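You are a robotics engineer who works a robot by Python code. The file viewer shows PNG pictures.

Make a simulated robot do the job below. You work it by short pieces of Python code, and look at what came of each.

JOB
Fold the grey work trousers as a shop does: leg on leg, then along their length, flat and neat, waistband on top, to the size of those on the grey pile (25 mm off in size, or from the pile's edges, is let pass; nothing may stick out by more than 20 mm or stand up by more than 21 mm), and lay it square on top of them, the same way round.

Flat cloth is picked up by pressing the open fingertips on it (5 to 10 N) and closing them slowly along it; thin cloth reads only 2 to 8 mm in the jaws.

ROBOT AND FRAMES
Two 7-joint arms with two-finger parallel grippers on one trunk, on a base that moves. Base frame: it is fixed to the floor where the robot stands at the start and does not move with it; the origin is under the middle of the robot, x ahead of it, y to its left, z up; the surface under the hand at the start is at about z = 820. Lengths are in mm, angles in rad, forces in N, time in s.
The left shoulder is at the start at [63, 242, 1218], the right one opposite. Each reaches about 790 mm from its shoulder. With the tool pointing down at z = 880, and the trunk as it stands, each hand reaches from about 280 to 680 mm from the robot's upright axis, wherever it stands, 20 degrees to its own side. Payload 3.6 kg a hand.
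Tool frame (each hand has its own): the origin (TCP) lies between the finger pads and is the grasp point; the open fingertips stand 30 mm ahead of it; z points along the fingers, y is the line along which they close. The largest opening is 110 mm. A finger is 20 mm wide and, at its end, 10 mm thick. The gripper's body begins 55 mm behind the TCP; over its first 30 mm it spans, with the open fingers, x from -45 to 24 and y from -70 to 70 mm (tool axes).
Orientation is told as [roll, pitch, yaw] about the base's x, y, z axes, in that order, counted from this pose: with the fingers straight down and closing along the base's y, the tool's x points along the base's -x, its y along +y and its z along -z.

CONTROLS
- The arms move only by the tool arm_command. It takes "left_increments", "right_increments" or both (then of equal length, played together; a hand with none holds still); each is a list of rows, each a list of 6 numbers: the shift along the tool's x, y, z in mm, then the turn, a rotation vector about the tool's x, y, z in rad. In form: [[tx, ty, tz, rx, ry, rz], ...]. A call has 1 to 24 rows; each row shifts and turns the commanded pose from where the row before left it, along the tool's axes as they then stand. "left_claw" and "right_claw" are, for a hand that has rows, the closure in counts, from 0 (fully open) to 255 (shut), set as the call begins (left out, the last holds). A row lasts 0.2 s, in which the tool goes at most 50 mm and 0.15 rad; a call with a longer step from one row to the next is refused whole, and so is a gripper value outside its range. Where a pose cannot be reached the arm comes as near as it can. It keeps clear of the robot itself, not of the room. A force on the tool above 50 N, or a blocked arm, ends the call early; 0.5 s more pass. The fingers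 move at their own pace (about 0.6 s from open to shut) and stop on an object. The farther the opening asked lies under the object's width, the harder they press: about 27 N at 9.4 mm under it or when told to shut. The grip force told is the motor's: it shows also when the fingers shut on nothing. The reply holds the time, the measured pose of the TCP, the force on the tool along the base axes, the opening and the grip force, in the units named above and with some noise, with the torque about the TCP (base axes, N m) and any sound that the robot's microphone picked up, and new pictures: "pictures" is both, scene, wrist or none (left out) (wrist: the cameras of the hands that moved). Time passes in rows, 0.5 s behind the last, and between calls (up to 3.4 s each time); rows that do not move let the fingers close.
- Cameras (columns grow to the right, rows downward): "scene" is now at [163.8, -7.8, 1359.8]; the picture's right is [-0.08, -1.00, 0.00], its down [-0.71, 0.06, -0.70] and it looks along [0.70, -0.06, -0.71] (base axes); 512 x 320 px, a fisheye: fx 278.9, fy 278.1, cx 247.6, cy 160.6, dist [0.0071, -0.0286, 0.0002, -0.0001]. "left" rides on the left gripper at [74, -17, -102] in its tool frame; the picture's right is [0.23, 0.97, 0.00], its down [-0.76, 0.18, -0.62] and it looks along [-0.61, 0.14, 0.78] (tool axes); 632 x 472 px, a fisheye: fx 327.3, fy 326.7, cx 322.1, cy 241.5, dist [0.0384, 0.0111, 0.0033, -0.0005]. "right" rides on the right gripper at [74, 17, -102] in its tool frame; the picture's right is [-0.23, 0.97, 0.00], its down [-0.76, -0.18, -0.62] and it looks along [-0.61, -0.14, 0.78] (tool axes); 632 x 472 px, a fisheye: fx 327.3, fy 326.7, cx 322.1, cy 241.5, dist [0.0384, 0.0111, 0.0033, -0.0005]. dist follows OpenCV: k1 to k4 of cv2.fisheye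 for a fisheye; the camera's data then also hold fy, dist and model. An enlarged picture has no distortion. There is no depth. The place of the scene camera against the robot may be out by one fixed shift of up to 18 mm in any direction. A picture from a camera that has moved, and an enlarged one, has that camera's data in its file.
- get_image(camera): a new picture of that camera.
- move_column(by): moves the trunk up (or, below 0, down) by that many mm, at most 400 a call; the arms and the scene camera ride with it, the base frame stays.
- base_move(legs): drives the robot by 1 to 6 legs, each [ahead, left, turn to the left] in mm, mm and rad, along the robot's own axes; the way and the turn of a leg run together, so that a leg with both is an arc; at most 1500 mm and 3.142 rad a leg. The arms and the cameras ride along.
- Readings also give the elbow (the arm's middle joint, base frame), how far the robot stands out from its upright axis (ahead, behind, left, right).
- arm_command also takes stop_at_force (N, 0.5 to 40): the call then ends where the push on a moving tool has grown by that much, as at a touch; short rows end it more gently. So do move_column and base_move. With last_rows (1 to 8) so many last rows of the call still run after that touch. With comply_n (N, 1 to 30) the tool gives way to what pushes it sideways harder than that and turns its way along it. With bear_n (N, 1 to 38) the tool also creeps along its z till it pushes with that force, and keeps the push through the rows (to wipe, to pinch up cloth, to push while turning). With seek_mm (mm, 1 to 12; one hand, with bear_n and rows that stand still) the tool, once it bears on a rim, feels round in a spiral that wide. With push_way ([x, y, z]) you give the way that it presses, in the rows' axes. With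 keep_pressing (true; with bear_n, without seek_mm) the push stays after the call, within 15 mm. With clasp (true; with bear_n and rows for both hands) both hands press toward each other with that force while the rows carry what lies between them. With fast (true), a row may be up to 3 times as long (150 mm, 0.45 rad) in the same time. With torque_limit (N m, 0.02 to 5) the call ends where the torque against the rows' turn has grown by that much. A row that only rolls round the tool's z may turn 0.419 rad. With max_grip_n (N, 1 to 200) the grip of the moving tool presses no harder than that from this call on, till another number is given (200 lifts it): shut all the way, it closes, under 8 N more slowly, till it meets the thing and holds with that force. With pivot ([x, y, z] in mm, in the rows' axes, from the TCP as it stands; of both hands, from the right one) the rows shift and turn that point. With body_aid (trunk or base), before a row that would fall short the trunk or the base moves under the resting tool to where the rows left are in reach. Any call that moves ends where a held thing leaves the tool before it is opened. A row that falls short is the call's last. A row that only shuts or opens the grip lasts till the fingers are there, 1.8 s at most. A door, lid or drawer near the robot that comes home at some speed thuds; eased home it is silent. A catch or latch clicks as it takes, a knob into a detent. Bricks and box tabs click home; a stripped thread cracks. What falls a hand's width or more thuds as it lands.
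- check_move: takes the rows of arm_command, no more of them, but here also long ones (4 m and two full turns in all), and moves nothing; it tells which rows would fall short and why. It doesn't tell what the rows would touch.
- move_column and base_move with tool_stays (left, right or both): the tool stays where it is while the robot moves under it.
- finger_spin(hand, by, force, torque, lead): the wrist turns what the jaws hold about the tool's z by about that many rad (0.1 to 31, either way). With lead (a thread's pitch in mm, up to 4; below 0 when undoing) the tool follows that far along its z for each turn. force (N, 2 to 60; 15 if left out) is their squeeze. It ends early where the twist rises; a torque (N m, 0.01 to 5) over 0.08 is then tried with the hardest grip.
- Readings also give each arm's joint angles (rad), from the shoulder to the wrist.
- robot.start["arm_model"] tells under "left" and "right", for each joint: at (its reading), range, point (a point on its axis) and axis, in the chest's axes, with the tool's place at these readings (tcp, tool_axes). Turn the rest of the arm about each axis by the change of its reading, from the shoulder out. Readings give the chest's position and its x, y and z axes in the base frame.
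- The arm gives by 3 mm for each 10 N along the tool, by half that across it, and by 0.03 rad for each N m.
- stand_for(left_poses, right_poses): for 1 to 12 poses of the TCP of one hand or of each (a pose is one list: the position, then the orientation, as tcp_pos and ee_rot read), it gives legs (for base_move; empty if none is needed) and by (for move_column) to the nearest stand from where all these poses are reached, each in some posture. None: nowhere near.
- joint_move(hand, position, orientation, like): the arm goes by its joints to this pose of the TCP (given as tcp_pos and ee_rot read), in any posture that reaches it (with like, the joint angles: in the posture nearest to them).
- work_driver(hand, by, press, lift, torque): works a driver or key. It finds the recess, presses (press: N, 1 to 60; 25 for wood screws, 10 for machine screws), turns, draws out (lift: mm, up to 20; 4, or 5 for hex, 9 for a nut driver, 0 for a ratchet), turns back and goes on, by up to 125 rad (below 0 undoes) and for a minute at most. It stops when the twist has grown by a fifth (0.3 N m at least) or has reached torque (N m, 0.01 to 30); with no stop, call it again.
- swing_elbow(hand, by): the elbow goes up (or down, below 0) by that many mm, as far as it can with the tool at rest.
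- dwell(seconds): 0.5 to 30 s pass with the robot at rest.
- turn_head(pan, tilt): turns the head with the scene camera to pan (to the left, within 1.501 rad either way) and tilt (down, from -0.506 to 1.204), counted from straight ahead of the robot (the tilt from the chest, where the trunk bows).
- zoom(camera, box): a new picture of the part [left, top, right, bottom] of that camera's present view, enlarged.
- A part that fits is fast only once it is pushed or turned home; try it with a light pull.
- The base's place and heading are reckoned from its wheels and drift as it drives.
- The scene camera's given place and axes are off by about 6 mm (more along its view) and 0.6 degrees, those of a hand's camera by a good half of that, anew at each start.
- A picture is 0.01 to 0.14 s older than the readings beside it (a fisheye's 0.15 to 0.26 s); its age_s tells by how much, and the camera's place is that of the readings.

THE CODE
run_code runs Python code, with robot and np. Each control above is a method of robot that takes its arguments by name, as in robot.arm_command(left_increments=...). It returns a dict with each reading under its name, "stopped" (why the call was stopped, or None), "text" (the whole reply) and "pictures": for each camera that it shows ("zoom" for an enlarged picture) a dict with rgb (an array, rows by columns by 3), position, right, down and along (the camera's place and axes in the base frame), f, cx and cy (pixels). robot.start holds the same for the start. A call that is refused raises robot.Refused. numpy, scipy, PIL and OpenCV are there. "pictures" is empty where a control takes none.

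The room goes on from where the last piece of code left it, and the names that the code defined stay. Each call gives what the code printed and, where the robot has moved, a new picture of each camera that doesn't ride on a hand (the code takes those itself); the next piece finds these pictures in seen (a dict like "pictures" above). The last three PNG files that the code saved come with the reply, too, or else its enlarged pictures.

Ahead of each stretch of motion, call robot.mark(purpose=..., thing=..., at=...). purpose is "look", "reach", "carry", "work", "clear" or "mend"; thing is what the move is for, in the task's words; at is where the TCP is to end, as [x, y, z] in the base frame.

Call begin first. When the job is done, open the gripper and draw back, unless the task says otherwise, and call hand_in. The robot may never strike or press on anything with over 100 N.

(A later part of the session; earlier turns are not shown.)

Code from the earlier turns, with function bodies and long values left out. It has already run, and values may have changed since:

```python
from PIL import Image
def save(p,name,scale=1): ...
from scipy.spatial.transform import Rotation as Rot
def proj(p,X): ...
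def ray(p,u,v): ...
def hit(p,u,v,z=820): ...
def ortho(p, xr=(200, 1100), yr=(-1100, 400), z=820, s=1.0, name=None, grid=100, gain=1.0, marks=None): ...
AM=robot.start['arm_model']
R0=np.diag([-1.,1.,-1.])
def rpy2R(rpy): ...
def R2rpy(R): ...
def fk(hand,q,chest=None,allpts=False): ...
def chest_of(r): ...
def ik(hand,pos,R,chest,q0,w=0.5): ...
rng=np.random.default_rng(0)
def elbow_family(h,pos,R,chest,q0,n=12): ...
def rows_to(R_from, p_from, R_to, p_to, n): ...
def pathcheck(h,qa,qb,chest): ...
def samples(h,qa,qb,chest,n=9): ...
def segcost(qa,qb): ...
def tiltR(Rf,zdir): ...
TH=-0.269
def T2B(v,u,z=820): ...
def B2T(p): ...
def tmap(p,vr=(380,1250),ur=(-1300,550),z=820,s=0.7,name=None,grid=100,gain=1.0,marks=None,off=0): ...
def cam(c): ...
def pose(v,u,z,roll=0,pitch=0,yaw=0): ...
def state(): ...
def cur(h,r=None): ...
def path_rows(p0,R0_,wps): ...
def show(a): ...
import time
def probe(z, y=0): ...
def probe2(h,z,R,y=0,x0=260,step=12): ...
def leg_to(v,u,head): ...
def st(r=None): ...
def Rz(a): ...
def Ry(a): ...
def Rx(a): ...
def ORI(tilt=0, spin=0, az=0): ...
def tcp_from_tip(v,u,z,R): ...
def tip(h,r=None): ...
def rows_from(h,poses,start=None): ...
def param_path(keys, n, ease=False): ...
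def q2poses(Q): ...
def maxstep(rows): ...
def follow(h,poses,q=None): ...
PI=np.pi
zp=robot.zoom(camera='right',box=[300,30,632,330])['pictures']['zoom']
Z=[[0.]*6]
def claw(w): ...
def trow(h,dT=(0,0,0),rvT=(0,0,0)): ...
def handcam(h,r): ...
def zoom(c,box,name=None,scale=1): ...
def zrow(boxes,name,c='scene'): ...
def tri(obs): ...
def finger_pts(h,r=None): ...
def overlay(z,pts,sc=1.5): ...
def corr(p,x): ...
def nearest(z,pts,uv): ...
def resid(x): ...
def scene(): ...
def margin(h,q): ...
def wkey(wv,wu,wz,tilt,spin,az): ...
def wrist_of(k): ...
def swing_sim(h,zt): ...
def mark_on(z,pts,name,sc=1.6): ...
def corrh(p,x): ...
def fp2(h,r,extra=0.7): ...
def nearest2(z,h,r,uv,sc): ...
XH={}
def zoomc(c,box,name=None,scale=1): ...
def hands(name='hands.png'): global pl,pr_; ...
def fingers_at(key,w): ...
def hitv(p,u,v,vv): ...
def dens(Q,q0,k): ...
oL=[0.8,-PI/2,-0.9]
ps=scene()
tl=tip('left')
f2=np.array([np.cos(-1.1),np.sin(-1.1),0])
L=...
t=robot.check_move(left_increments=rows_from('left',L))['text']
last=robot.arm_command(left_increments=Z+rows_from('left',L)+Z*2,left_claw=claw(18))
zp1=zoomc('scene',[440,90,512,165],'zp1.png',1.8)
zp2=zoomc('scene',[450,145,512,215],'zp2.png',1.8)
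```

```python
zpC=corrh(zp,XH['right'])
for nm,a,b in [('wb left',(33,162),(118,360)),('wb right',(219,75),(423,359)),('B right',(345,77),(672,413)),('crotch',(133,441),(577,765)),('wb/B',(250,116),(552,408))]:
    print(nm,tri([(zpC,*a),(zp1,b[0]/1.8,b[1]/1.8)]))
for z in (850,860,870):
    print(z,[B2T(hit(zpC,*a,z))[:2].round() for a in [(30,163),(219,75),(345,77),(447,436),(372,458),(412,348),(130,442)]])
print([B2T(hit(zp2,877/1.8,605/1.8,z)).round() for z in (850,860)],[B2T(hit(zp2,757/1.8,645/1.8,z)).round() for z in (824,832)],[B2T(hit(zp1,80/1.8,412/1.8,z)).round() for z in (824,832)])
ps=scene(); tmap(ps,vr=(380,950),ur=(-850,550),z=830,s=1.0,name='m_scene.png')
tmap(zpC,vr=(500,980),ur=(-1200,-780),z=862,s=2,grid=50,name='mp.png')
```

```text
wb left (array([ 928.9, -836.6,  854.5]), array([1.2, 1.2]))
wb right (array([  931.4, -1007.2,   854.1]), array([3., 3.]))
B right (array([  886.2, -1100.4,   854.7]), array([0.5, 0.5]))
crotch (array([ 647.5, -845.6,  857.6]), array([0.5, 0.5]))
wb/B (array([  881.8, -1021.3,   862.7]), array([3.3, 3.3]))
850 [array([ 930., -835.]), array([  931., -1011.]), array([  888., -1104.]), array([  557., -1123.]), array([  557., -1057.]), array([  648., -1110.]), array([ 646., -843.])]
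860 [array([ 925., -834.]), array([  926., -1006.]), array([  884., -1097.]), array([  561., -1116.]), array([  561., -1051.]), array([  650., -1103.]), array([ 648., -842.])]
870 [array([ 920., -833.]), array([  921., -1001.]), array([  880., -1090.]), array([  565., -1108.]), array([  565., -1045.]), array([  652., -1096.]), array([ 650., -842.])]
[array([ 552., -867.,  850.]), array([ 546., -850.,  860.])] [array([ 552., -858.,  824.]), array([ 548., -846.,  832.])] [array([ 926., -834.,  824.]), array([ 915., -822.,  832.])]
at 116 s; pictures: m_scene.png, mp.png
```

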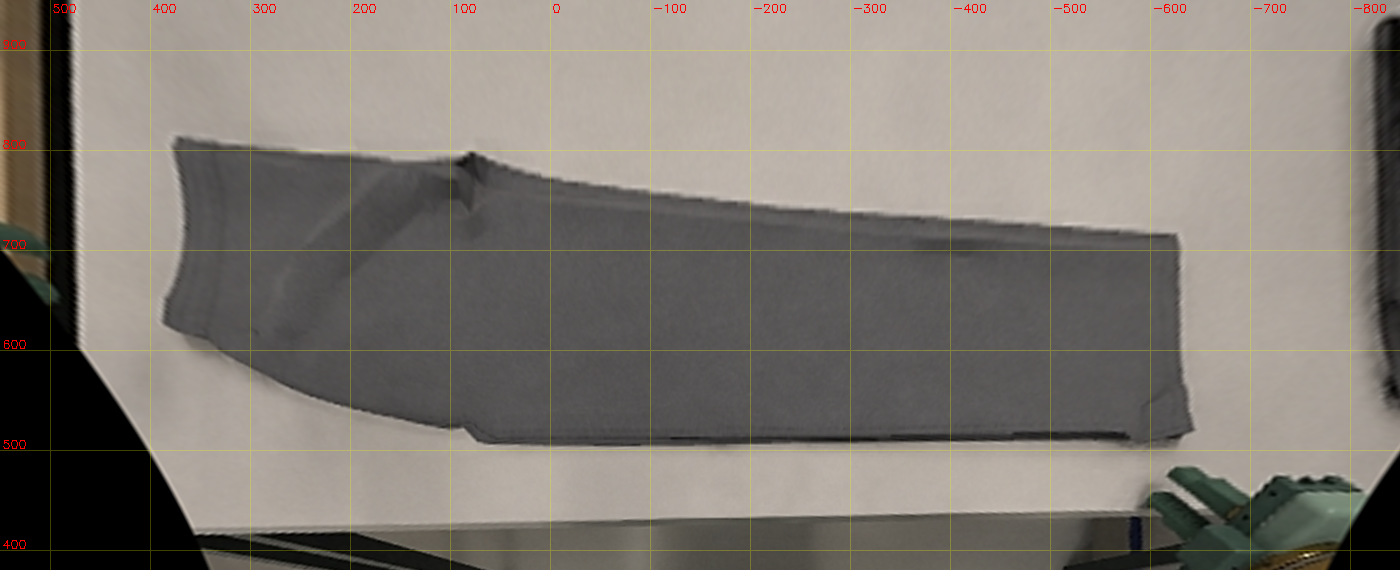

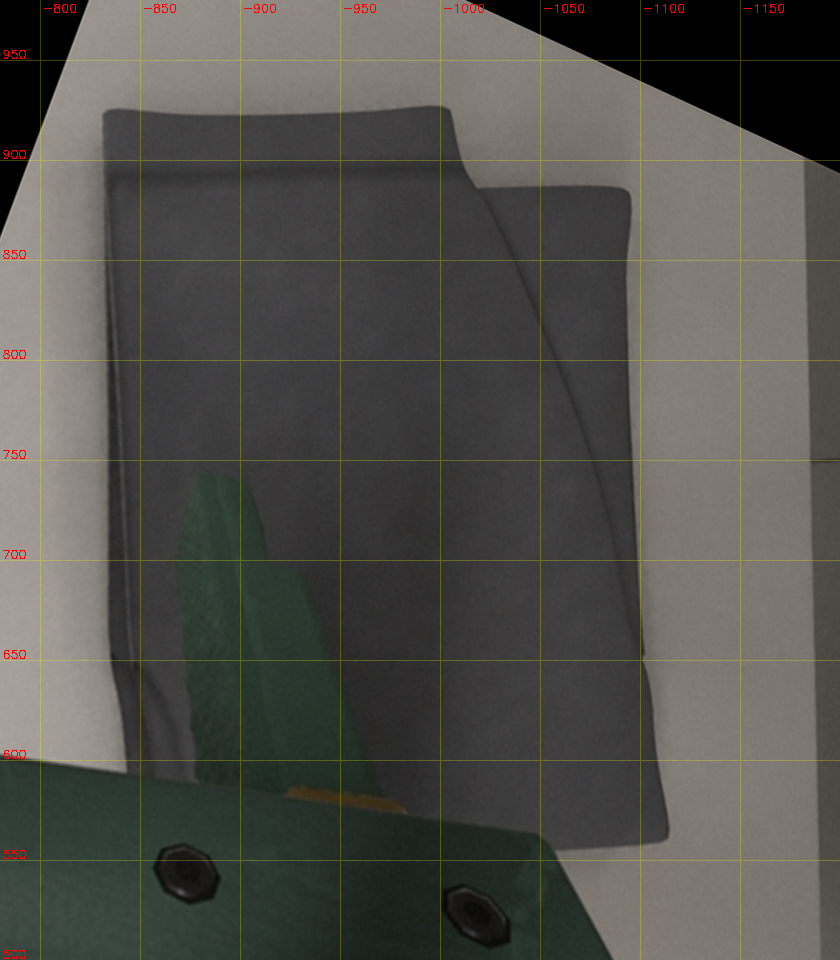

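```python
def FO(theta,e,az,spin):
    # cloth patch turned by theta about the table's v axis; tool at elevation e above the patch, in-plane azimuth az
    return Rz(TH)@Rx(theta)@Rz(az)@Ry(-(PI/2-e))@Rz(spin)@R0
def PP(v,u,z,R): return (tcp_from_tip(v,u,z,R),R)
def rel(poses,base):
    # poses meant for a robot at base=(v,u,head) -> the same arm poses for the robot as it stands
    x,y,h=last['robot x, y, heading']; b=T2B(base[0],base[1],0); M=Rz(h-(base[2]+TH))
    return [(np.array([x,y,0])+M@(p-b),M@R) for p,R in poses]
def interp_poses(keys,n,start):
    ks=[start]+list(keys); w=[max(np.linalg.norm(b[0]-a[0])/50,np.linalg.norm(Rot.from_matrix(a[1].T@b[1]).as_rotvec())/0.15)+1e-6 for a,b in zip(ks,ks[1:])]
    s=np.r_[0,np.cumsum(w)]/sum(w); out=[]
    for t in np.linspace(0,1,n+1)[1:]:
        i=min(np.searchsorted(s,t-1e-9)-1,len(w)-1); f=(t-s[i])/(s[i+1]-s[i]); a,b=ks[i],ks[i+1]
        out.append((a[0]+(b[0]-a[0])*f,a[1]@Rot.from_rotvec(f*Rot.from_matrix(a[1].T@b[1]).as_rotvec()).as_matrix()))
    return out
def chk(L,Rr_): 
    kw={}
    if L: kw['left_increments']=rows_from('left',L)
    if Rr_: kw['right_increments']=rows_from('right',Rr_)
    return robot.check_move(**kw)['text']
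def fold2(azL,azR,e0=0.85,e1=0.9):
    Lk=[];Rk=[]
    for u,z,th,e in [(-628,834,0,e0),(-590,875,-0.7,e0*0.6),(-520,940,-PI/2,0),(-170,940,-PI/2,0),(-110,885,-2.3,-e1*0.5),(-66,840,-PI,-e1)]:
        Lk.append(PP(522,u,z,FO(th,e,azL,-PI/2))); Rk.append(PP(706,u,z,FO(th,e,azR,PI/2)))
    return Lk,Rk
for P1,P2 in [((230,-470,0),(230,-120,0)),((250,-430,0),(250,-80,0)),((200,-500,0),(200,-150,0))]:
  for azL,azR in [(0.7,1.75),(0.4,1.6)]:
    Lk,Rk=fold2(azL,azR)
    preL=[PP(520,-400,980,ORI(0.3,-PI/2,0.2)),PP(500,-640,880,Lk[0][1])]; preR=[PP(600,-760,960,ORI(0.7,PI/2,0.7)),PP(712,-665,880,Rk[0][1])]
    L=rel(preL+Lk[:3],P1)+rel(Lk[4:],P2); Rr_=rel(preR+Rk[:3],P1)+rel(Rk[4:],P2)
    print(P1,azL,azR,chk(L,Rr_))
```

```text
(230, -470, 0) 0.7 1.75 left hand would fall short: row 1, 2, 3, 4, 5, 6, 7 (row 1: joint 4 at its end (1 is at the shoulder); short by 262.0 mm and 0.454 rad; the last pose is in reach with the trunk moved by 100.0 mm; with body_aid the robot looks for a place from which the rows are in reach)
right hand would fall short: row 1, 2, 7 (row 1: joint 4 at its end (1 is at the shoulder); short by 132.0 mm and 0.506 rad; no clear posture reaches the last pose from here; it does with the base 71.0 mm ahead and 71.0 to the left; it does with the tool turned by [0.471, -0.227, 0.0] rad about the base axes; with body_aid the robot looks for a place from which the rows are in reach)
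(230, -470, 0) 0.4 1.6 left hand would fall short: row 1, 2, 3, 4, 5, 6, 7 (row 1: joint 4 at its end (1 is at the shoulder); short by 262.0 mm and 0.454 rad; the last pose is in reach with the trunk moved by 150.0 mm; with body_aid the robot looks for a place from which the rows are in reach)
right hand would fall short: row 1, 2, 7 (row 1: joint 4 at its end (1 is at the shoulder); short by 132.0 mm and 0.506 rad; no clear posture reaches the last pose from here; it does with the base 71.0 mm ahead and 71.0 to the left; it does with the tool turned by [0.14, -0.192, 0.122] rad about the base axes; with body_aid the robot looks for a place from which the rows are in reach)
(250, -430, 0) 0.7 1.75 left hand would fall short: row 1, 2, 3, 4, 5, 6, 7 (row 1: joint 4 at its end (1 is at the shoulder); short by 307.0 mm and 0.489 rad; the last pose is in reach with the trunk moved by 150.0 mm; with body_aid the robot looks for a place from which the rows are in reach)
right hand would fall short: row 1 (row 1: joint 4 at its end (1 is at the shoulder); short by 87.0 mm and 0.401 rad; another posture of the arm reaches the last pose; with body_aid the robot looks for a place from which the rows are in reach)
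(250, -430, 0) 0.4 1.6 left hand would fall short: row 1, 2, 3, 4, 5, 6, 7 (row 1: joint 4 at its end (1 is at the shoulder); short by 307.0 mm and 0.489 rad; the last pose is in reach with the trunk moved by 200.0 mm; with body_aid the robot looks for a place from which the rows are in reach)
right hand would fall short: row 1 (row 1: joint 4 at its end (1 is at the shoulder); short by 87.0 mm and 0.401 rad; another posture of the arm reaches the last pose; with body_aid the robot looks for a place from which the rows are in reach)
(200, -500, 0) 0.7 1.75 left hand would fall short: row 1, 2, 3, 4, 5, 6, 7 (row 1: joint 4 at its end (1 is at the shoulder); short by 216.0 mm and 0.401 rad; the last pose is in reach with the trunk moved by 100.0 mm; with body_aid the robot looks for a place from which the rows are in reach)
right hand would fall short: row 1, 2, 7 (row 1: joint 4 at its end (1 is at the shoulder); short by 159.0 mm and 0.524 rad; no clear posture reaches the last pose from here; it does with the base 71.0 mm ahead and 71.0 to the left; it does with the tool turned by [0.209, -0.419, 0.227] rad about the base axes; with body_aid the robot looks for a place from which the rows are in reach)
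(200, -500, 0) 0.4 1.6 left hand would fall short: row 1, 2, 3, 4, 5, 6, 7 (row 1: joint 4 at its end (1 is at the shoulder); short by 216.0 mm and 0.401 rad; the last pose is in reach with the trunk moved by 100.0 mm; with body_aid the robot looks for a place from which the rows are in reach)
right hand would fall short: row 1, 2, 7 (row 1: joint 4 at its end (1 is at the shoulder); short by 159.0 mm and 0.524 rad; no clear posture reaches the last pose from here; it does with the base 71.0 mm ahead and 71.0 to the left; it does with the tool turned by [0.262, -0.384, 0.227] rad about the base axes; with body_aid the robot looks for a place from which the rows are in reach)
at 116 s; pictures: scene
```

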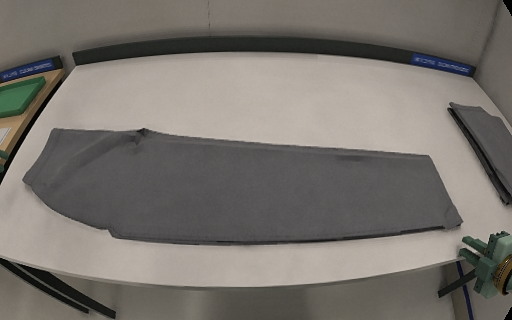

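```python
def short(t):
    import re
    return ' | '.join(re.findall(r'(\w+ hand would fall short: row [\d, ]+ \(row \d+: [^;]*; short by [\d.]+ mm and [\d.]+ rad)',t)) or t
for P1,P2 in [((100,-460,0),(130,-20,0.4)),((100,-460,0),(100,120,0.0)),((120,-480,0),(140,30,0.3)),((80,-480,0),(110,0,0.35))]:
  for azL,azR in [(0.7,1.7),(1.0,1.6)]:
    Lk,Rk=fold2(azL,azR,0.9,0.95)
    preL=[PP(620,-330,1000,ORI(0.4,-PI/2,0.0)),PP(500,-640,880,Lk[0][1])]; preR=[PP(620,-820,950,ORI(0.7,PI/2,0.5)),PP(712,-665,880,Rk[0][1])]
    L=rel(preL+Lk[:3],P1)+rel(Lk[3:],P2); Rr_=rel(preR+Rk[:3],P1)+rel(Rk[3:],P2)
    print(P1,P2,azL,azR,short(chk(L,Rr_)))
```

```text
(100, -460, 0) (130, -20, 0.4) 0.7 1.7 left hand would fall short: row 2, 3, 4, 5, 6, 7, 8 (row 2: joint 5, 7 at its end (1 is at the shoulder); short by 92.0 mm and 0.192 rad | right hand would fall short: row 5 (row 5: the arm would meet the other arm; short by 31.0 mm and 0.105 rad
(100, -460, 0) (130, -20, 0.4) 1.0 1.6 left hand would fall short: row 2, 3, 4, 5, 6, 7, 8 (row 2: joint 5, 7 at its end (1 is at the shoulder); short by 124.0 mm and 0.349 rad
(100, -460, 0) (100, 120, 0.0) 0.7 1.7 left hand would fall short: row 2, 3, 4, 5, 6, 7, 8 (row 2: joint 5, 7 at its end (1 is at the shoulder); short by 92.0 mm and 0.192 rad | right hand would fall short: row 5, 8 (row 5: the arm would meet the other arm; short by 31.0 mm and 0.105 rad
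(100, -460, 0) (100, 120, 0.0) 1.0 1.6 left hand would fall short: row 2, 3, 4, 5, 6, 7, 8 (row 2: joint 5, 7 at its end (1 is at the shoulder); short by 124.0 mm and 0.349 rad | right hand would fall short: row 8 (row 8: the arm would meet the other arm; short by 32.0 mm and 0.157 rad
(120, -480, 0) (140, 30, 0.3) 0.7 1.7 left hand would fall short: row 2, 3, 4, 5, 6, 7, 8 (row 2: joint 5, 7 at its end (1 is at the shoulder); short by 126.0 mm and 0.262 rad
(120, -480, 0) (140, 30, 0.3) 1.0 1.6 left hand would fall short: row 2, 3, 4, 5, 6, 7, 8 (row 2: joint 5, 7 at its end (1 is at the shoulder); short by 150.0 mm and 0.419 rad
(80, -480, 0) (110, 0, 0.35) 0.7 1.7 left hand would fall short: row 2, 3, 4, 5, 6, 7, 8 (row 2: joint 5, 7 at its end (1 is at the shoulder); short by 80.0 mm and 0.157 rad | right hand would fall short: row 5 (row 5: the arm would meet the other arm; short by 69.0 mm and 0.227 rad
(80, -480, 0) (110, 0, 0.35) 1.0 1.6 left hand would fall short: row 2, 3, 4, 5, 6, 7, 8 (row 2: joint 5, 7 at its end (1 is at the shoulder); short by 111.0 mm and 0.314 rad | right hand would fall short: row 5 (row 5: the arm would meet the other arm; short by 52.0 mm and 0.175 rad
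at 116 s; pictures: scene
```

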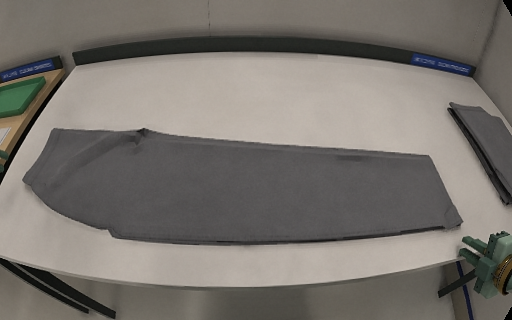

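```python
def chest_at(base):
    x,y,h=last['robot x, y, heading']; cp,cR=chest_of(last); M=Rz(base[2]+TH-h)
    return (T2B(base[0],base[1],0)+M@(cp-np.array([x,y,0])),M@cR)
def postures(h,pose,base,n=30,show=6,out=True):
    ch=chest_at(base); rg=np.array(AM[h]['range']); S_=[]
    for k in range(n):
        q,e=ik(h,*pose,ch,rng.uniform(rg[:,0],rg[:,1]),0.1)
        if e<1: S_.append((margin(h,q).min().round(2),q.round(2),B2T(fk(h,q,ch,True)[2][3]).round()))
    S_=sorted(S_,key=lambda x:-x[0])
    for s_ in S_[:show]: print('  ',h,*s_)
    return S_
for azL in (0.3,0.7):
    Lk,Rk=fold2(azL,1.7,0.9,0.95)
    print('az',azL,'pick'); postures('left',Lk[0],(100,-480,0))
    print('carry'); postures('left',Lk[2],(100,-480,0),show=4)
    print('end'); postures('left',Lk[-1],(130,0,0.35),show=4)
```

```text
az 0.3 pick
   left 0.04 [ 1.2  -0.37 -1.57  1.44  1.46 -2.61  1.41] [ 426. -382.  986.]
   left 0.02 [ 0.99 -0.38 -1.41  1.44  1.25 -2.74  1.29] [ 392. -386.  945.]
   left 0.02 [ 0.99 -0.38 -1.41  1.44  1.25 -2.74  1.29] [ 392. -386.  945.]
   left 0.02 [ 0.99 -0.38 -1.41  1.44  2.03  2.74  2.07] [ 392. -386.  945.]
   left 0.02 [ 0.99 -0.38 -1.41  1.44  2.03  2.74  2.07] [ 392. -386.  945.]
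   left 0.02 [ 0.99 -0.38 -1.41  1.44  1.25 -2.74  1.29] [ 392. -386.  945.]
carry
   left 0.34 [ 0.73  0.01 -1.43  2.18  0.18 -2.48  2.03] [ 352. -268.  869.]
   left 0.32 [ 0.77  0.02 -1.46  2.18  0.27 -2.54  2.11] [ 363. -266.  876.]
   left 0.23 [ 0.15 -0.18 -1.1   2.18 -0.61 -1.66  1.19] [ 190. -322.  833.]
   left 0.12 [ 0.89  0.03 -1.53  2.18  0.53 -2.75  2.39] [ 389. -263.  896.]
end
   left 0.21 [ 1.26 -0.19 -1.65  1.86  1.12 -1.94 -2.75] [408. 259. 987.]
   left 0.02 [ 1.93 -0.38 -2.03  1.86 -2.64  1.33 -0.05] [ 442.  217. 1168.]
   left 0.02 [ 0.32 -0.38 -1.11  1.86  0.37 -2.07  2.62] [225. 139. 860.]
   left 0.02 [ 1.12 -0.19 -1.57  1.86  2.84  2.03 -1.05] [388. 254. 954.]
az 0.7 pick
carry
   left 0.19 [ 2.31 -0.21 -2.06  2.19 -2.6   1.73 -1.15] [ 452. -333. 1280.]
   left 0.12 [ 2.43 -0.28 -2.11  2.19 -2.48  1.56 -1.01] [ 428. -353. 1306.]
   left 0.11 [ 2.45 -0.29 -2.12  2.19 -2.47  1.54 -1.  ] [ 425. -355. 1308.]
   left 0.06 [ 0.36 -0.34 -0.99  2.19  0.11 -2.39  1.39] [ 251. -370.  857.]
end
   left 0.23 [ 0.65 -0.17 -1.17  1.91  0.88 -1.98  2.52] [295. 228. 869.]
   left 0.18 [ 1.9  -0.22 -2.05  1.91 -2.61  1.01 -0.34] [ 444.  267. 1163.]
   left 0.16 [ 1.94 -0.24 -2.07  1.91 -2.6   0.97 -0.29] [ 443.  261. 1173.]
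   left 0.14 [ 1.68 -0.13 -1.9   1.91 -2.72  1.23 -0.63] [ 441.  294. 1100.]
at 116 s; pictures: none, as the robot has not moved
```

```python
def skew(a): return np.array([[0,-a[2],a[1]],[a[2],0,-a[0]],[-a[1],a[0],0]])
KM={}
for h in AM:
    ax=np.array(AM[h]['axis']); ax/=np.linalg.norm(ax,axis=1)[:,None]
    TA=np.array(AM[h]['tool_axes']).T; U,_,Vt=np.linalg.svd(TA)
    KM[h]=dict(ax=ax,pt=np.array(AM[h]['point']),at=np.array(AM[h]['at']),K=[skew(a) for a in ax],tcp=np.array(AM[h]['tcp']),TA=U@Vt,rg=np.array(AM[h]['range']))
def bfk(h,Q):
    m=KM[h]; N=len(Q); R=np.tile(np.eye(3),(N,1,1)); t=np.zeros((N,3)); P_=[];A_=[]
    for i in range(7):
        P_.append(R@m['pt'][i]+t); A_.append(R@m['ax'][i])
        d=(Q[:,i]-m['at'][i])[:,None,None]; K=m['K'][i]; Ri=np.eye(3)+np.sin(d)*K+(1-np.cos(d))*(K@K)
        t=t+np.einsum('nij,nj->ni',R,m['pt'][i]-Ri@m['pt'][i]); R=R@Ri
    return R@m['tcp']+t,R@m['TA'],np.stack(P_,1),np.stack(A_,1)
def bik(h,Pt,Rt,Q,it=40,mg=0.1):
    rg=KM[h]['rg']; Q=Q.copy(); lo,hi=rg[:,0]+mg,rg[:,1]-mg; lo[3]=0.5
    for k in range(it):
        p,R,P_,A_=bfk(h,Q)
        e=np.concatenate([(Pt-p)/200,Rot.from_matrix(Rt@R.transpose(0,2,1)).as_rotvec()],1)
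        J=np.concatenate([np.cross(A_,p[:,None]-P_)/200,A_],2).transpose(0,2,1)
        for rep in range(2):
            dq=np.einsum('nji,nj->ni',J,np.linalg.solve(J@J.transpose(0,2,1)+0.004*np.eye(6),e[...,None])[...,0])
            blk=((Q<=lo)&(dq<0))|((Q>=hi)&(dq>0)); J=J*(~blk)[:,None,:]
        dq*=np.minimum(1,0.4/(np.abs(dq).max(1,keepdims=True)+1e-9))
        Q=np.clip(Q+dq,lo,hi)
    p,R,P_,A_=bfk(h,Q)
    err=np.linalg.norm(Pt-p,axis=1)+200*np.linalg.norm(Rot.from_matrix(Rt@R.transpose(0,2,1)).as_rotvec(),axis=1)
    return Q,err,p,R,P_
SEEDS=np.array([[1.3,1.0,-1.1,1.4,1.8,-1.8,0],[1.8,0.3,-1.8,1.6,2.2,-1.8,1.0],[1.2,0.0,-1.5,1.6,1.2,-2.0,-1.0],[1.8,1.6,-1.8,2.1,1.5,-1.2,-1.0],[1.6,0.2,-1.6,1.6,1.8,-2.0,2.2],[1.6,0.2,-1.6,1.6,1.8,-2.0,-2.2]])
def feas(h,pose,bases,dz=0):
    # returns ok[nb], and the sampled link points of the best posture (table frame)
    Pt=[];Rt=[];CH=[chest_at(b) for b in bases]
    for cp,cR in CH: Pt.append(cR.T@(pose[0]-cp-[0,0,dz])); Rt.append(cR.T@pose[1])
    ns=len(SEEDS); Pt=np.repeat(Pt,ns,0); Rt=np.repeat(Rt,ns,0)
    Q,err,p,R,P_=bik(h,Pt,Rt,np.tile(SEEDS,(len(bases),1)))
    el,wr=P_[:,3],P_[:,5]
    pts=np.stack([el+(wr-el)*f for f in np.linspace(0,1,5)]+[wr+(p-wr)*f for f in (0.35,0.7)],1)
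    hitb=((pts[...,0]<200)&(np.abs(pts[...,1])<200)).any(1)
    cps=np.repeat([c[0] for c in CH],ns,0); cRs=np.repeat([c[1] for c in CH],ns,0)
    W=B2T(np.einsum('nij,nkj->nki',cRs,pts)+cps[:,None]+[0,0,dz])
    bad=hitb|(err>2)|(Q[:,5]>0)|((W[:,:5,2]<900)&(W[:,:5,0]>360)).any(1)|(W[...,1]<-1140).any(1)
    sc=np.where(bad,-1e9,-np.abs(W[:,0,2]-1120)).reshape(-1,ns); j=sc.argmax(1); idx=np.arange(len(bases))*ns+j
    return sc.max(1)>-1e8,W[idx],Q[idx]
def both(pL,pR,bases,dmin=135,dz=0):
    a,WL,_=feas('left',pL,bases,dz); b,WR,_=feas('right',pR,bases,dz)
    d=np.linalg.norm(WL[:,:,None]-WR[:,None],axis=3).min((1,2))
    return a&b&(d>dmin)
t0=time.time()
def keys2(far,azN,azF,e0,e1):
    N_=[];F_=[]; sN,sF=(-PI/2,PI/2)
    for u,z,th,e in [(-628,834,0,e0),(-560,905,-0.8,e0*0.5),(-520,940,-PI/2,0),(-135,905,-2.3,-e1*0.5),(-66,840,-PI,-e1)]:
        N_.append(PP(522,u,z,FO(th,e,azN,sN))); F_.append(PP(706,u,z,FO(th,e,azF,sF)))
    return (F_,N_) if far=='left' else (N_,F_)
for far in ('right','left'):
    Lk,Rk=keys2(far,1.0,1.6,0.95,1.0)
    hs=(0,0.25,0.5,0.75) if far=='right' else (0,-0.25,-0.5,-0.75)
    for ph,ks,us in [('pick',(0,1),range(-800,-299,70)),('end',(3,4),range(-380,300,70))]:
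        B=[(v,u,hh) for hh in hs for v in (60,110,160,210,260) for u in us]
        ok=np.ones(len(B),bool)
        for k in ks: ok&=both(Lk[k],Rk[k],B)
        print(far,ph,[B[i] for i in np.where(ok)[0]])
print(time.time()-t0)
```

```text
right pick [(110, -660, 0), (110, -590, 0), (60, -660, 0.25), (110, -730, 0.25), (110, -660, 0.25), (60, -800, 0.5), (110, -800, 0.5), (110, -730, 0.5), (160, -800, 0.5), (160, -730, 0.5), (160, -800, 0.75)]
right end [(110, 40, 0), (60, -30, 0.25), (110, -100, 0.25), (110, -30, 0.25), (110, -170, 0.5), (110, -100, 0.5), (160, -240, 0.5), (110, -240, 0.75), (160, -310, 0.75), (160, -240, 0.75), (210, -310, 0.75)]
left pick [(110, -730, 0), (110, -660, -0.25), (60, -590, -0.5), (110, -590, -0.5), (110, -520, -0.5), (160, -520, -0.5), (110, -520, -0.75), (110, -450, -0.75), (160, -450, -0.75), (210, -380, -0.75)]
left end [(110, -100, 0), (110, -30, 0), (60, -30, -0.25), (110, -30, -0.25), (110, 40, -0.25), (160, -30, -0.25), (60, 110, -0.5), (110, 40, -0.5), (110, 110, -0.5), (110, 180, -0.5), (160, 40, -0.5), (160, 110, -0.5), (160, 180, -0.5), (210, 250, -0.5), (110, 180, -0.75), (110, 250, -0.75), (160, 110, -0.75), (160, 180, -0.75), (160, 250, -0.75), (210, 180, -0.75), (210, 250, -0.75), (260, 250, -0.75)]
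3.888007640838623
at 116 s; pictures: none, as the robot has not moved
```

```python
for azN,azF in [(1.0,1.6),(0.9,1.85)]:
    Lk,Rk=keys2('right',azN,azF,0.95,1.0)
    for ph,ks,us in [('pick',(0,1,2),range(-820,-620,30)),('end',(3,4),range(-330,-60,30))]:
        for hh in (0.45,0.6):
            vs=(90,110,130,150,170,190); B=[(v,u,hh) for v in vs for u in us]; ok=np.ones(len(B),bool)
            for k in ks: ok&=both(Lk[k],Rk[k],B)
            print(azN,azF,ph,hh,list(us)); print(ok.reshape(len(vs),-1).astype(int))
```

```text
1.0 1.6 pick 0.45 [-820, -790, -760, -730, -700, -670, -640]
[[0 0 0 1 0 0 0]
 [0 0 1 1 0 0 0]
 [0 0 1 1 0 0 0]
 [0 1 1 1 0 0 0]
 [0 0 0 0 0 0 0]
 [0 0 0 0 0 0 0]]
1.0 1.6 pick 0.6 [-820, -790, -760, -730, -700, -670, -640]
[[0 1 0 0 0 0 0]
 [0 1 0 0 0 0 0]
 [1 1 1 0 0 0 0]
 [1 1 1 0 0 0 0]
 [1 1 0 0 0 0 0]
 [1 0 0 0 0 0 0]]
1.0 1.6 end 0.45 [-330, -300, -270, -240, -210, -180, -150, -120, -90]
[[0 0 0 0 0 0 1 1 1]
 [0 0 0 0 0 1 1 1 1]
 [0 0 0 0 0 1 1 1 0]
 [0 0 0 0 1 1 0 0 0]
 [0 0 0 0 1 0 0 0 0]
 [0 0 0 0 0 0 0 0 0]]
1.0 1.6 end 0.6 [-330, -300, -270, -240, -210, -180, -150, -120, -90]
[[0 0 0 0 1 1 1 0 0]
 [0 0 0 0 1 1 1 0 0]
 [0 0 0 1 1 1 0 0 0]
 [0 0 0 1 1 0 0 0 0]
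 [0 0 1 1 0 0 0 0 0]
 [0 0 1 0 0 0 0 0 0]]
0.9 1.85 pick 0.45 [-820, -790, -760, -730, -700, -670, -640]
[[0 0 0 0 0 0 0]
 [0 0 0 0 0 0 0]
 [0 0 0 0 1 0 0]
 [0 0 0 0 1 0 0]
 [0 0 0 0 0 0 0]
 [0 0 0 0 0 0 0]]
0.9 1.85 pick 0.6 [-820, -790, -760, -730, -700, -670, -640]
[[0 0 0 0 0 0 0]
 [0 0 1 0 0 0 0]
 [0 0 1 0 0 0 0]
 [0 1 1 0 0 0 0]
 [1 1 0 0 0 0 0]
 [0 0 0 0 0 0 0]]
0.9 1.85 end 0.45 [-330, -300, -270, -240, -210, -180, -150, -120, -90]
[[0 0 0 0 0 0 0 1 1]
 [0 0 0 0 0 0 1 1 0]
 [0 0 0 0 0 0 0 0 0]
 [0 0 0 0 0 0 0 0 0]
 [0 0 0 0 0 0 0 0 0]
 [0 0 0 0 0 0 0 0 0]]
0.9 1.85 end 0.6 [-330, -300, -270, -240, -210, -180, -150, -120, -90]
[[0 0 0 0 0 1 1 0 0]
 [0 0 0 0 1 1 0 0 0]
 [0 0 0 0 1 0 0 0 0]
 [0 0 0 1 1 0 0 0 0]
 [0 0 0 1 0 0 0 0 0]
 [0 0 1 0 0 0 0 0 0]]
at 116 s; pictures: none, as the robot has not moved
```

```python
azN,azF,E0,E1=1.0,1.7,0.95,1.0
P1=(135,-765,0.55); P2=(125,-185,0.55)
Lk,Rk=keys2('right',azN,azF,E0,E1)
hovL=PP(497,-668,930,Lk[0][1]); hovR=PP(712,-675,925,Rk[0][1])
for h,pp in [('left',[hovL]+Lk[:3]),('right',[hovR]+Rk[:3])]:
    for p_ in pp:
        ok,W,Q=feas(h,p_,[P1]); print(h,ok,Q.round(2),W[0,0].round())
qLh=feas('left',hovL,[P1])[2][0]
rL=rel([hovL],P1)[0]; rR=rel([hovR],P1)[0]
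print(B2T(rL[0]),B2T(rR[0]))
Rr_=interp_poses([PP(520,-600,930,ORI(0.8,PI/2,0.2)),rR],12,cur('right'))
print(short(chk(None,Rr_))); print([ (q.round(2),el.round()) for q,e,el in follow('right',Rr_)][-1])
print('left joint path',np.round(pathcheck('left',np.array(last['left_joint angles']),qLh,chest_of(last))))
```

```text
left [False] [[ 1.65 -0.3  -1.59  1.81  2.41 -2.76  2.2 ]] [ 395. -469. 1103.]
left [ True] [[ 1.69 -0.3  -1.92  1.68  1.85 -2.18  1.69]] [ 395. -467. 1104.]
left [ True] [[ 1.81  0.18 -1.76  2.12  1.57 -1.85  1.7 ]] [ 338. -329. 1146.]
left [ True] [[ 1.56  0.48 -1.41  2.23  1.51 -1.82  1.73]] [ 270. -267. 1082.]
right [ True] [[ 1.6   1.1  -1.46  1.83  2.1  -1.17 -1.77]] [  616. -1069.  1111.]
right [ True] [[ 1.68  0.91 -1.84  1.7   1.99 -0.78 -1.9 ]] [  637. -1014.  1109.]
right [ True] [[ 1.62  0.54 -1.41  1.39  2.1  -1.64 -1.36]] [ 647. -900. 1101.]
right [ True] [[ 1.68  0.14 -1.27  0.86  2.23 -2.22 -1.1 ]] [ 612. -779. 1119.]
[ 454.83038129 -276.37924953  954.40246514] [ 643.42848358 -402.49726707  949.40246514]
every row is in reach
(array([ 1.47,  1.09, -1.29,  1.83,  2.07, -1.25, -1.73]), array([ 363., -671., 1094.]))
left joint path [277.   5.]
at 116 s; pictures: scene
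```

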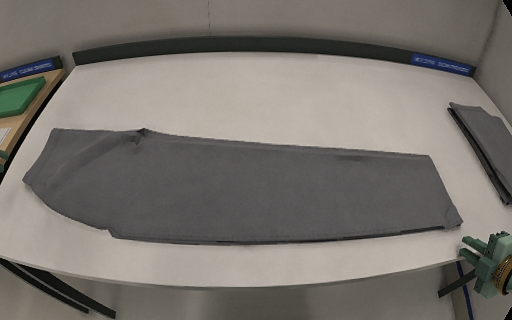

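```python
st()
```

```text
t 115.7 stopped None base [ 111. -163.] 0.003 chest z 1139.4
  left [577.5 338.7 966. ] F [0.1, 0.0, 0.3] T [0.01, 0.03, 0.0] w 18.5 g 0.0 q [-0.154, 1.428, 0.468, 1.717, -1.873, 1.506, 0.597] el [ 214.  386. 1097.]
  right [ 439.6 -608.3  863.3] F [-0.6, 1.1, -0.3] T [-0.12, -0.1, -0.12] w 15.5 g 0.0 q [1.742, 2.138, -2.217, 2.423, 0.422, -0.51, -0.468] el [  50. -683. 1122.]
at 116 s; pictures: none, as the robot has not moved
```

```python
p=scene(); save(p,'s.png',2); tmap(p,name='m.png')
for h in ['left','right']: print(h,np.round(AM[h]['range'],2).tolist())
```

```text
left [[-1.15, 2.97], [-0.4, 2.57], [-2.57, 2.57], [0.03, 2.51], [-2.86, 2.86], [-2.86, 2.86], [-3.0, 3.0]]
right [[-1.15, 2.97], [-0.4, 2.57], [-2.57, 2.57], [0.03, 2.51], [-2.86, 2.86], [-2.86, 2.86], [-3.0, 3.0]]
at 116 s; pictures: s.png, m.png
```

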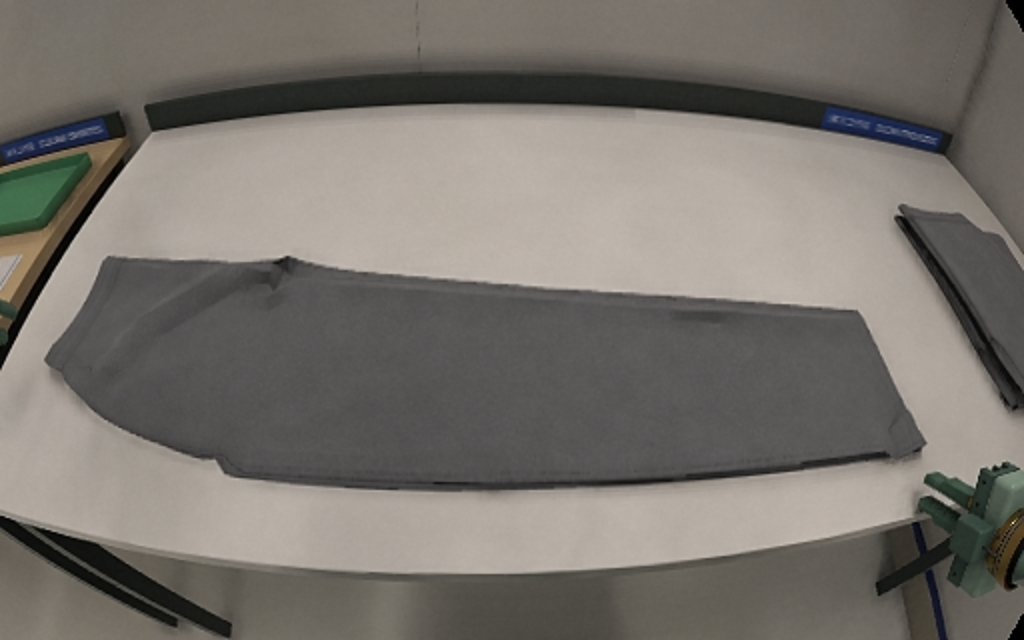

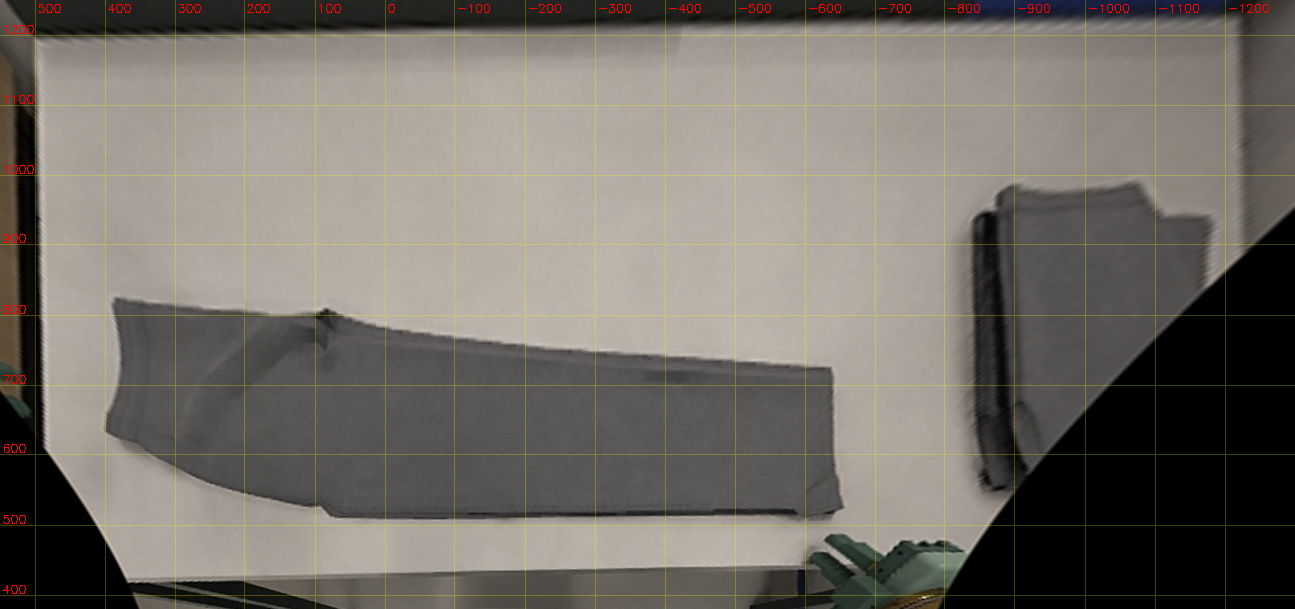

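```python
hands()
z1=zoomc('scene',[400,140,490,240],'z1.png',1.5)
print(z1['rgb'].shape)
```

```text
(512, 512, 3)
at 116 s; pictures: hands.png, z1.png
```

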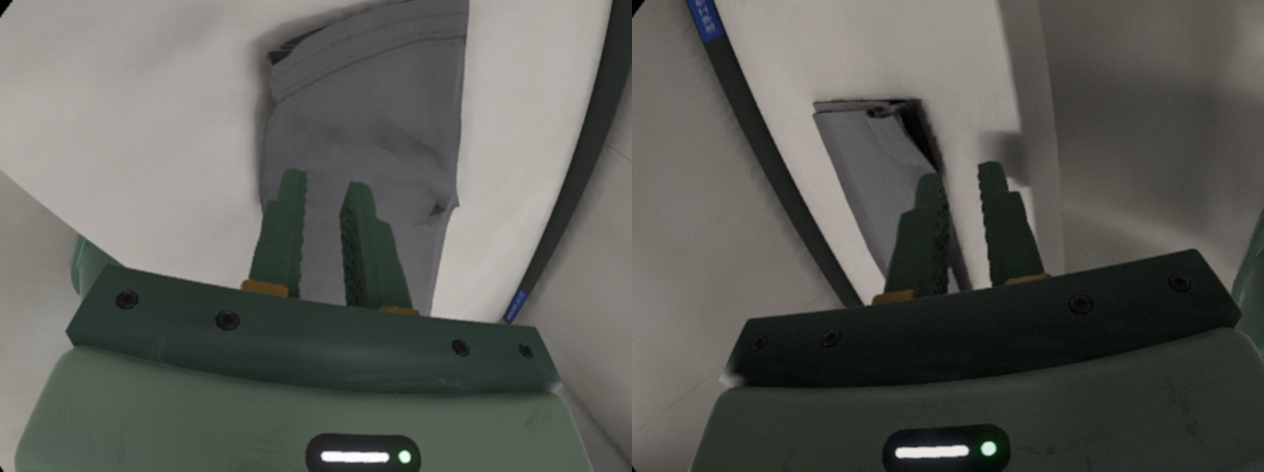

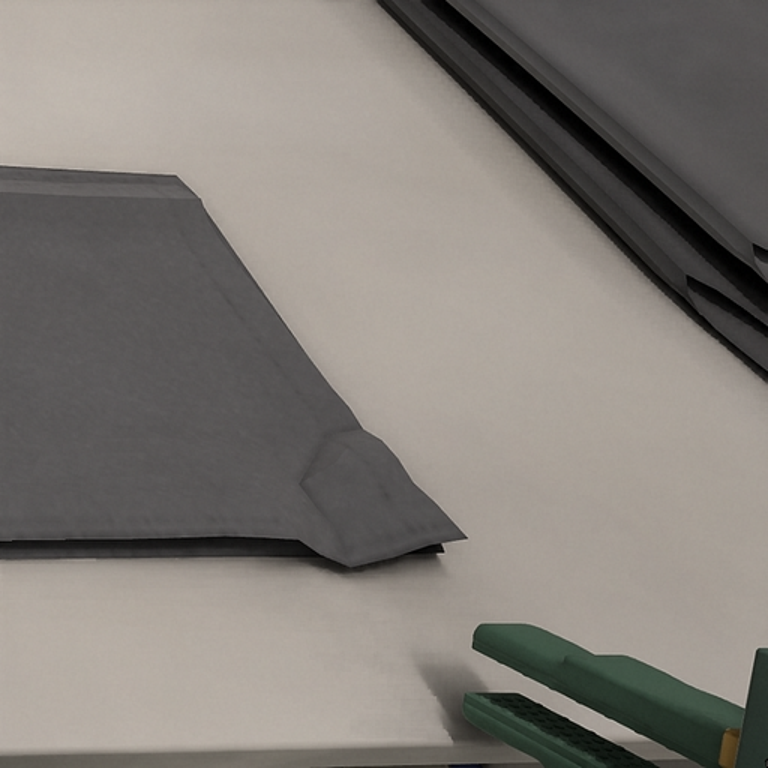

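```python
z2=zoomc('right',[170,80,330,240],None)
im=np.clip(z2['rgb'].astype(float)*1.5,0,255).astype(np.uint8)
Image.fromarray(np.rot90(im,-1).copy()).resize((1024,1024),Image.BICUBIC).save('z2.png')
print(B2T(z2['position']))
```

```text
[ 355.22205332 -679.537267    919.63943328]
at 116 s; pictures: z2.png
```

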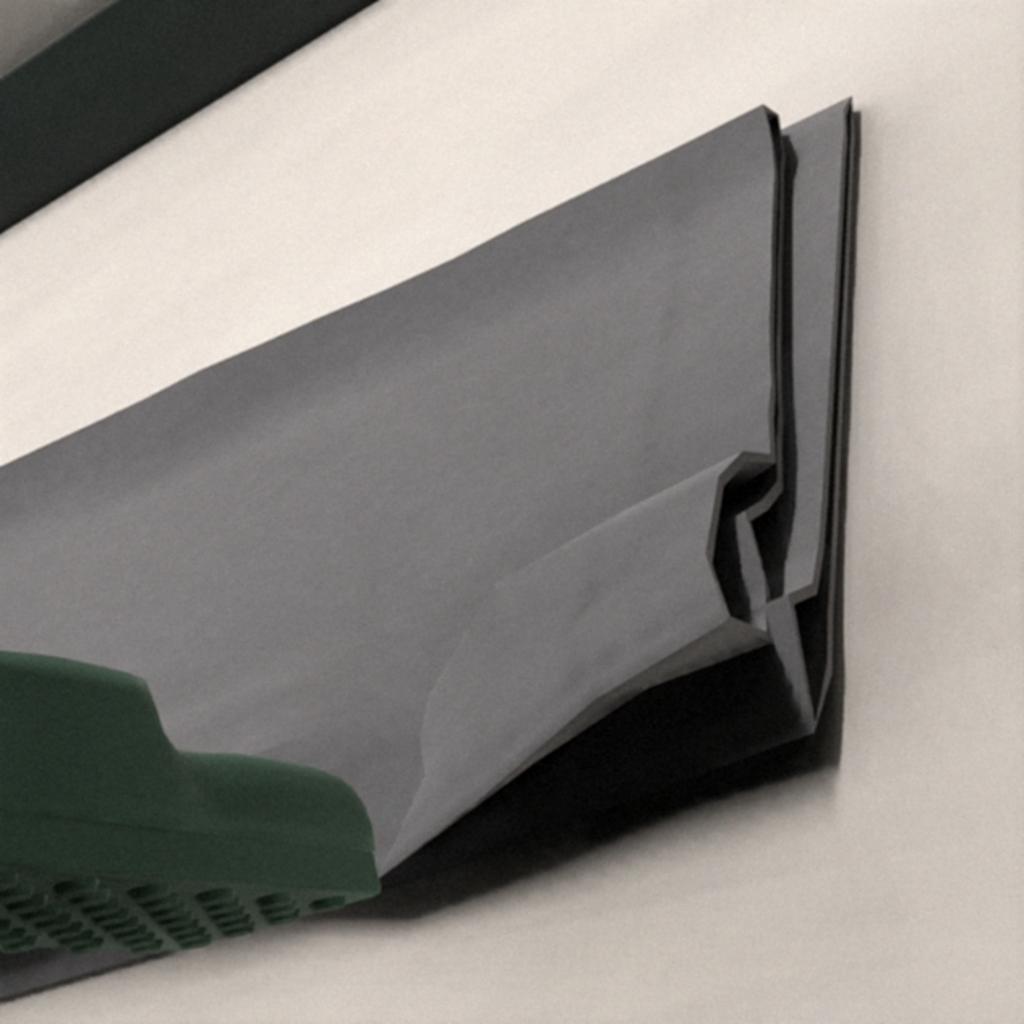

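```python
def unrot(x,y,n=1024,m=512): # rotated clockwise picture -> original zoom pixel
    s=z2['rgb'].shape[0]/n; return (y*s, z2['rgb'].shape[0]-1-x*s)
print(z2['rgb'].shape)
for nm,a,b in [('lower near',(815,733),(443,552)),('upper near',(768,640),(467,538)),('upper far',(765,105),(177,176)),('upper side tip',(380,878),(352,567))]:
    print(nm,tri([(z2,*unrot(*a)),(z1,b[0]/1.5,b[1]/1.5)]))
for nm,a in [('lower far',(852,98)),('lowest far',(860,112)),('shadow near',(838,768)),('upper far',(765,105)),('upper far low',(790,138))]:
    print(nm,[B2T(hit(z2,*unrot(*a),z)).round() for z in (821,824,830)])
```

```text
(632, 632, 3)
lower near (array([ 515. , -639.6,  822.9]), array([1., 1.]))
upper near (array([ 514.9, -639.7,  834.8]), array([0.3, 0.3]))
upper far (array([ 711.9, -626.1,  830.8]), array([0.4, 0.4]))
upper side tip (array([ 507.6, -596. ,  825.3]), array([1., 1.]))
lower far [array([ 726., -637.,  821.]), array([ 715., -638.,  824.]), array([ 692., -641.,  830.])]
lowest far [array([ 716., -638.,  821.]), array([ 705., -640.,  824.]), array([ 683., -642.,  830.])]
shadow near [array([ 513., -641.,  821.]), array([ 508., -643.,  824.]), array([ 498., -645.,  830.])]
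upper far [array([ 749., -620.,  821.]), array([ 737., -622.,  824.]), array([ 713., -626.,  830.])]
upper far low [array([ 720., -626.,  821.]), array([ 709., -628.,  824.]), array([ 687., -631.,  830.])]
at 116 s; pictures: none, as the robot has not moved
```

```python
print(last['text'][:1500])
def keysA(sL,sR,aN=0.0,aF=0.0,tE=0.85):
    # left = far corner, right = near corner; tool points to -u (az=-pi/2) when tilted
    L_=[];R_=[]
    for u,z,t in [(-610,823,0),(-500,930,0.1),(-200,930,0.3),(-105,838,tE)]:
        L_.append(PP(695,u,z,ORI(t,sL,-PI/2+aF))); R_.append(PP(535,u,z,ORI(t,sR,-PI/2+aN)))
    return L_,R_
for sL,sR in [(PI/2,-PI/2),(-PI/2,PI/2),(PI/2,PI/2),(-PI/2,-PI/2)]:
    L_,R_=keysA(sL,sR)
    print(sL,sR,'cam dirs',B2T(L_[0][1][:,0]).round(1),B2T(R_[0][1][:,0]).round(1))
```

```text
time_s: 115.7
left_tcp_pos: [646.7, 173.0, 966.0]
left_ee_rot: [0.504, -0.002, -2.438]
left_force: [0.1, 0.0, 0.3]
left_mean force: [0.08, -0.12, 0.27]
left_torque: [0.01, 0.03, 0.0]
left_width: 18.5
left_gripper_force: 0.0
left_joint angles: [-0.154, 1.428, 0.468, 1.717, -1.873, 1.506, 0.597]
left_elbow: [309.0, 315.1, 1096.9]
right_tcp_pos: [262.1, -703.3, 863.3]
right_ee_rot: [-0.852, -0.002, 1.3]
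right_force: [-0.6, 1.1, -0.3]
right_mean force: [-0.55, 1.14, -0.35]
right_torque: [-0.12, -0.1, -0.12]
right_width: 15.5
right_gripper_force: 0.0
right_joint angles: [1.742, 2.138, -2.217, 2.423, 0.422, -0.51, -0.468]
right_elbow: [-133.0, -672.0, 1122.0]
left joints allow a turn about the tool's z of: [3.491, -2.967]
trunk travel left (down, up): [-254.0, 509.0]
robot x, y, heading: [63.5, -186.9, -0.266]
stands out: [500.0, 310.0, 630.0, 590.0]
chest position: [129.4, -208.3, 1139.4]
chest axes: [[0.9453, -0.2624, -0.1936], [0.2675, 0.9636, 0.0], [0.1866, -0.0518, 0.9811]]
head pan, tilt: [0.002, 0.85]
1.5707963267948966 -1.5707963267948966 cam dirs [-1.  0.  0.] [1. 0. 0.]
-1.5707963267948966 1.5707963267948966 cam dirs [1. 0. 0.] [-1.  0.  0.]
1.5707963267948966 1.5707963267948966 cam dirs [-1.  0.  0.] [-1.  0.  0.]
-1.5707963267948966 -1.5707963267948966 cam dirs [1. 0. 0.] [1. 0. 0.]
at 116 s; pictures: none, as the robot has not moved
```

```python
def relto(poses,base,ref):
    # poses for robot at base -> same arm poses for robot at ref
    b=T2B(base[0],base[1],0); r_=T2B(ref[0],ref[1],0); M=Rz(ref[2]-base[2])
    return [(r_+M@(p-b),M@R) for p,R in poses]
def track(h,seq,q=None,n=6):
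    # seq: list of (pose, base); batch over candidates: bases arrays
    pass
def btrack(h,keyposes,baseseq,q0,start,n=5):
    # keyposes: list of poses; baseseq: list (per key) of list of bases; start: pose in chest frame
    nb=len(baseseq[0]); Q=np.tile(q0,(nb,1)); Pp=np.tile(start[0],(nb,1)); Rp=np.tile(start[1],(nb,1,1))
    worst=np.zeros(nb); mg=np.full(nb,9.); body=np.full(nb,1e9); Qs=[]; PT=[]
    for pose,bases in zip(keyposes,baseseq):
        CH=[chest_at(b) for b in bases]
        Pt=np.array([cR.T@(pose[0]-cp) for cp,cR in CH]); Rt=np.array([cR.T@pose[1] for cp,cR in CH])
        rv=Rot.from_matrix(Rp.transpose(0,2,1)@Rt).as_rotvec()
        for f in np.linspace(0,1,n+1)[1:]:
            Q,err,p,R,P_=bik(h,Pp+(Pt-Pp)*f,Rp@Rot.from_rotvec(rv*f).as_matrix(),Q,it=8,mg=0.05)
            worst=np.maximum(worst,err)
            el,wr=P_[:,3],P_[:,5]
            pts=np.stack([el+(wr-el)*g for g in np.linspace(0,1,5)]+[wr+(p-wr)*g for g in (0.35,0.7)],1)
            body=np.minimum(body,np.maximum(pts[...,0],np.abs(pts[...,1])).min(1))
        rg=KM[h]['rg']; mg=np.minimum(mg,np.minimum(Q-rg[:,0],rg[:,1]-Q).min(1))
        Qs.append(Q.copy()); PT.append(pts); Pp,Rp=Pt,Rt
    return worst,mg,body,np.array(Qs),np.array(PT)
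def start_of(h):
    cp,cR=chest_of(last); p,R=cur(h); return cR.T@(p-cp),cR.T@R
L_,R_=keysA(-PI/2,PI/2)
hovL=PP(695,-610,920,L_[0][1]); hovR=PP(535,-610,920,R_[0][1])
C=[(v,u,h,rd) for v in (130,170,210,250) for u in range(-600,-200,50) for h in (0,-0.2,-0.4,-0.6,-0.8) for rd in (300,400,500,600)]
b1=[(c[0],c[1],c[2]) for c in C]; b2=[(c[0],c[1]+c[3],c[2]) for c in C]
res={}
for h,K,hov in [('left',L_,hovL),('right',R_,hovR)]:
    res[h]=btrack(h,[hov,K[0],K[1],K[2],K[3]],[b1,b1,b1,b2,b2],np.array(last[h+'_joint angles']),start_of(h))
d=np.linalg.norm(res['left'][4][:,:,:,None]-res['right'][4][:,:,None],axis=4).min((0,2,3))
ok=(res['left'][0]<3)&(res['right'][0]<3)&(res['left'][2]>200)&(res['right'][2]>200)
sc=np.minimum(res['left'][1],res['right'][1])
print(ok.sum(),(res['left'][0]<3).sum(),(res['right'][0]<3).sum())
for i in sorted(np.where(ok)[0],key=lambda i:-sc[i])[:25]: print(C[i],sc[i].round(2),d[i].round(),res['left'][2][i].round(),res['right'][2][i].round(),res['left'][3][-1,i].round(1),res['right'][3][-1,i].round(1))
```

```text
0 86 0
at 116 s; pictures: none, as the robot has not moved
```

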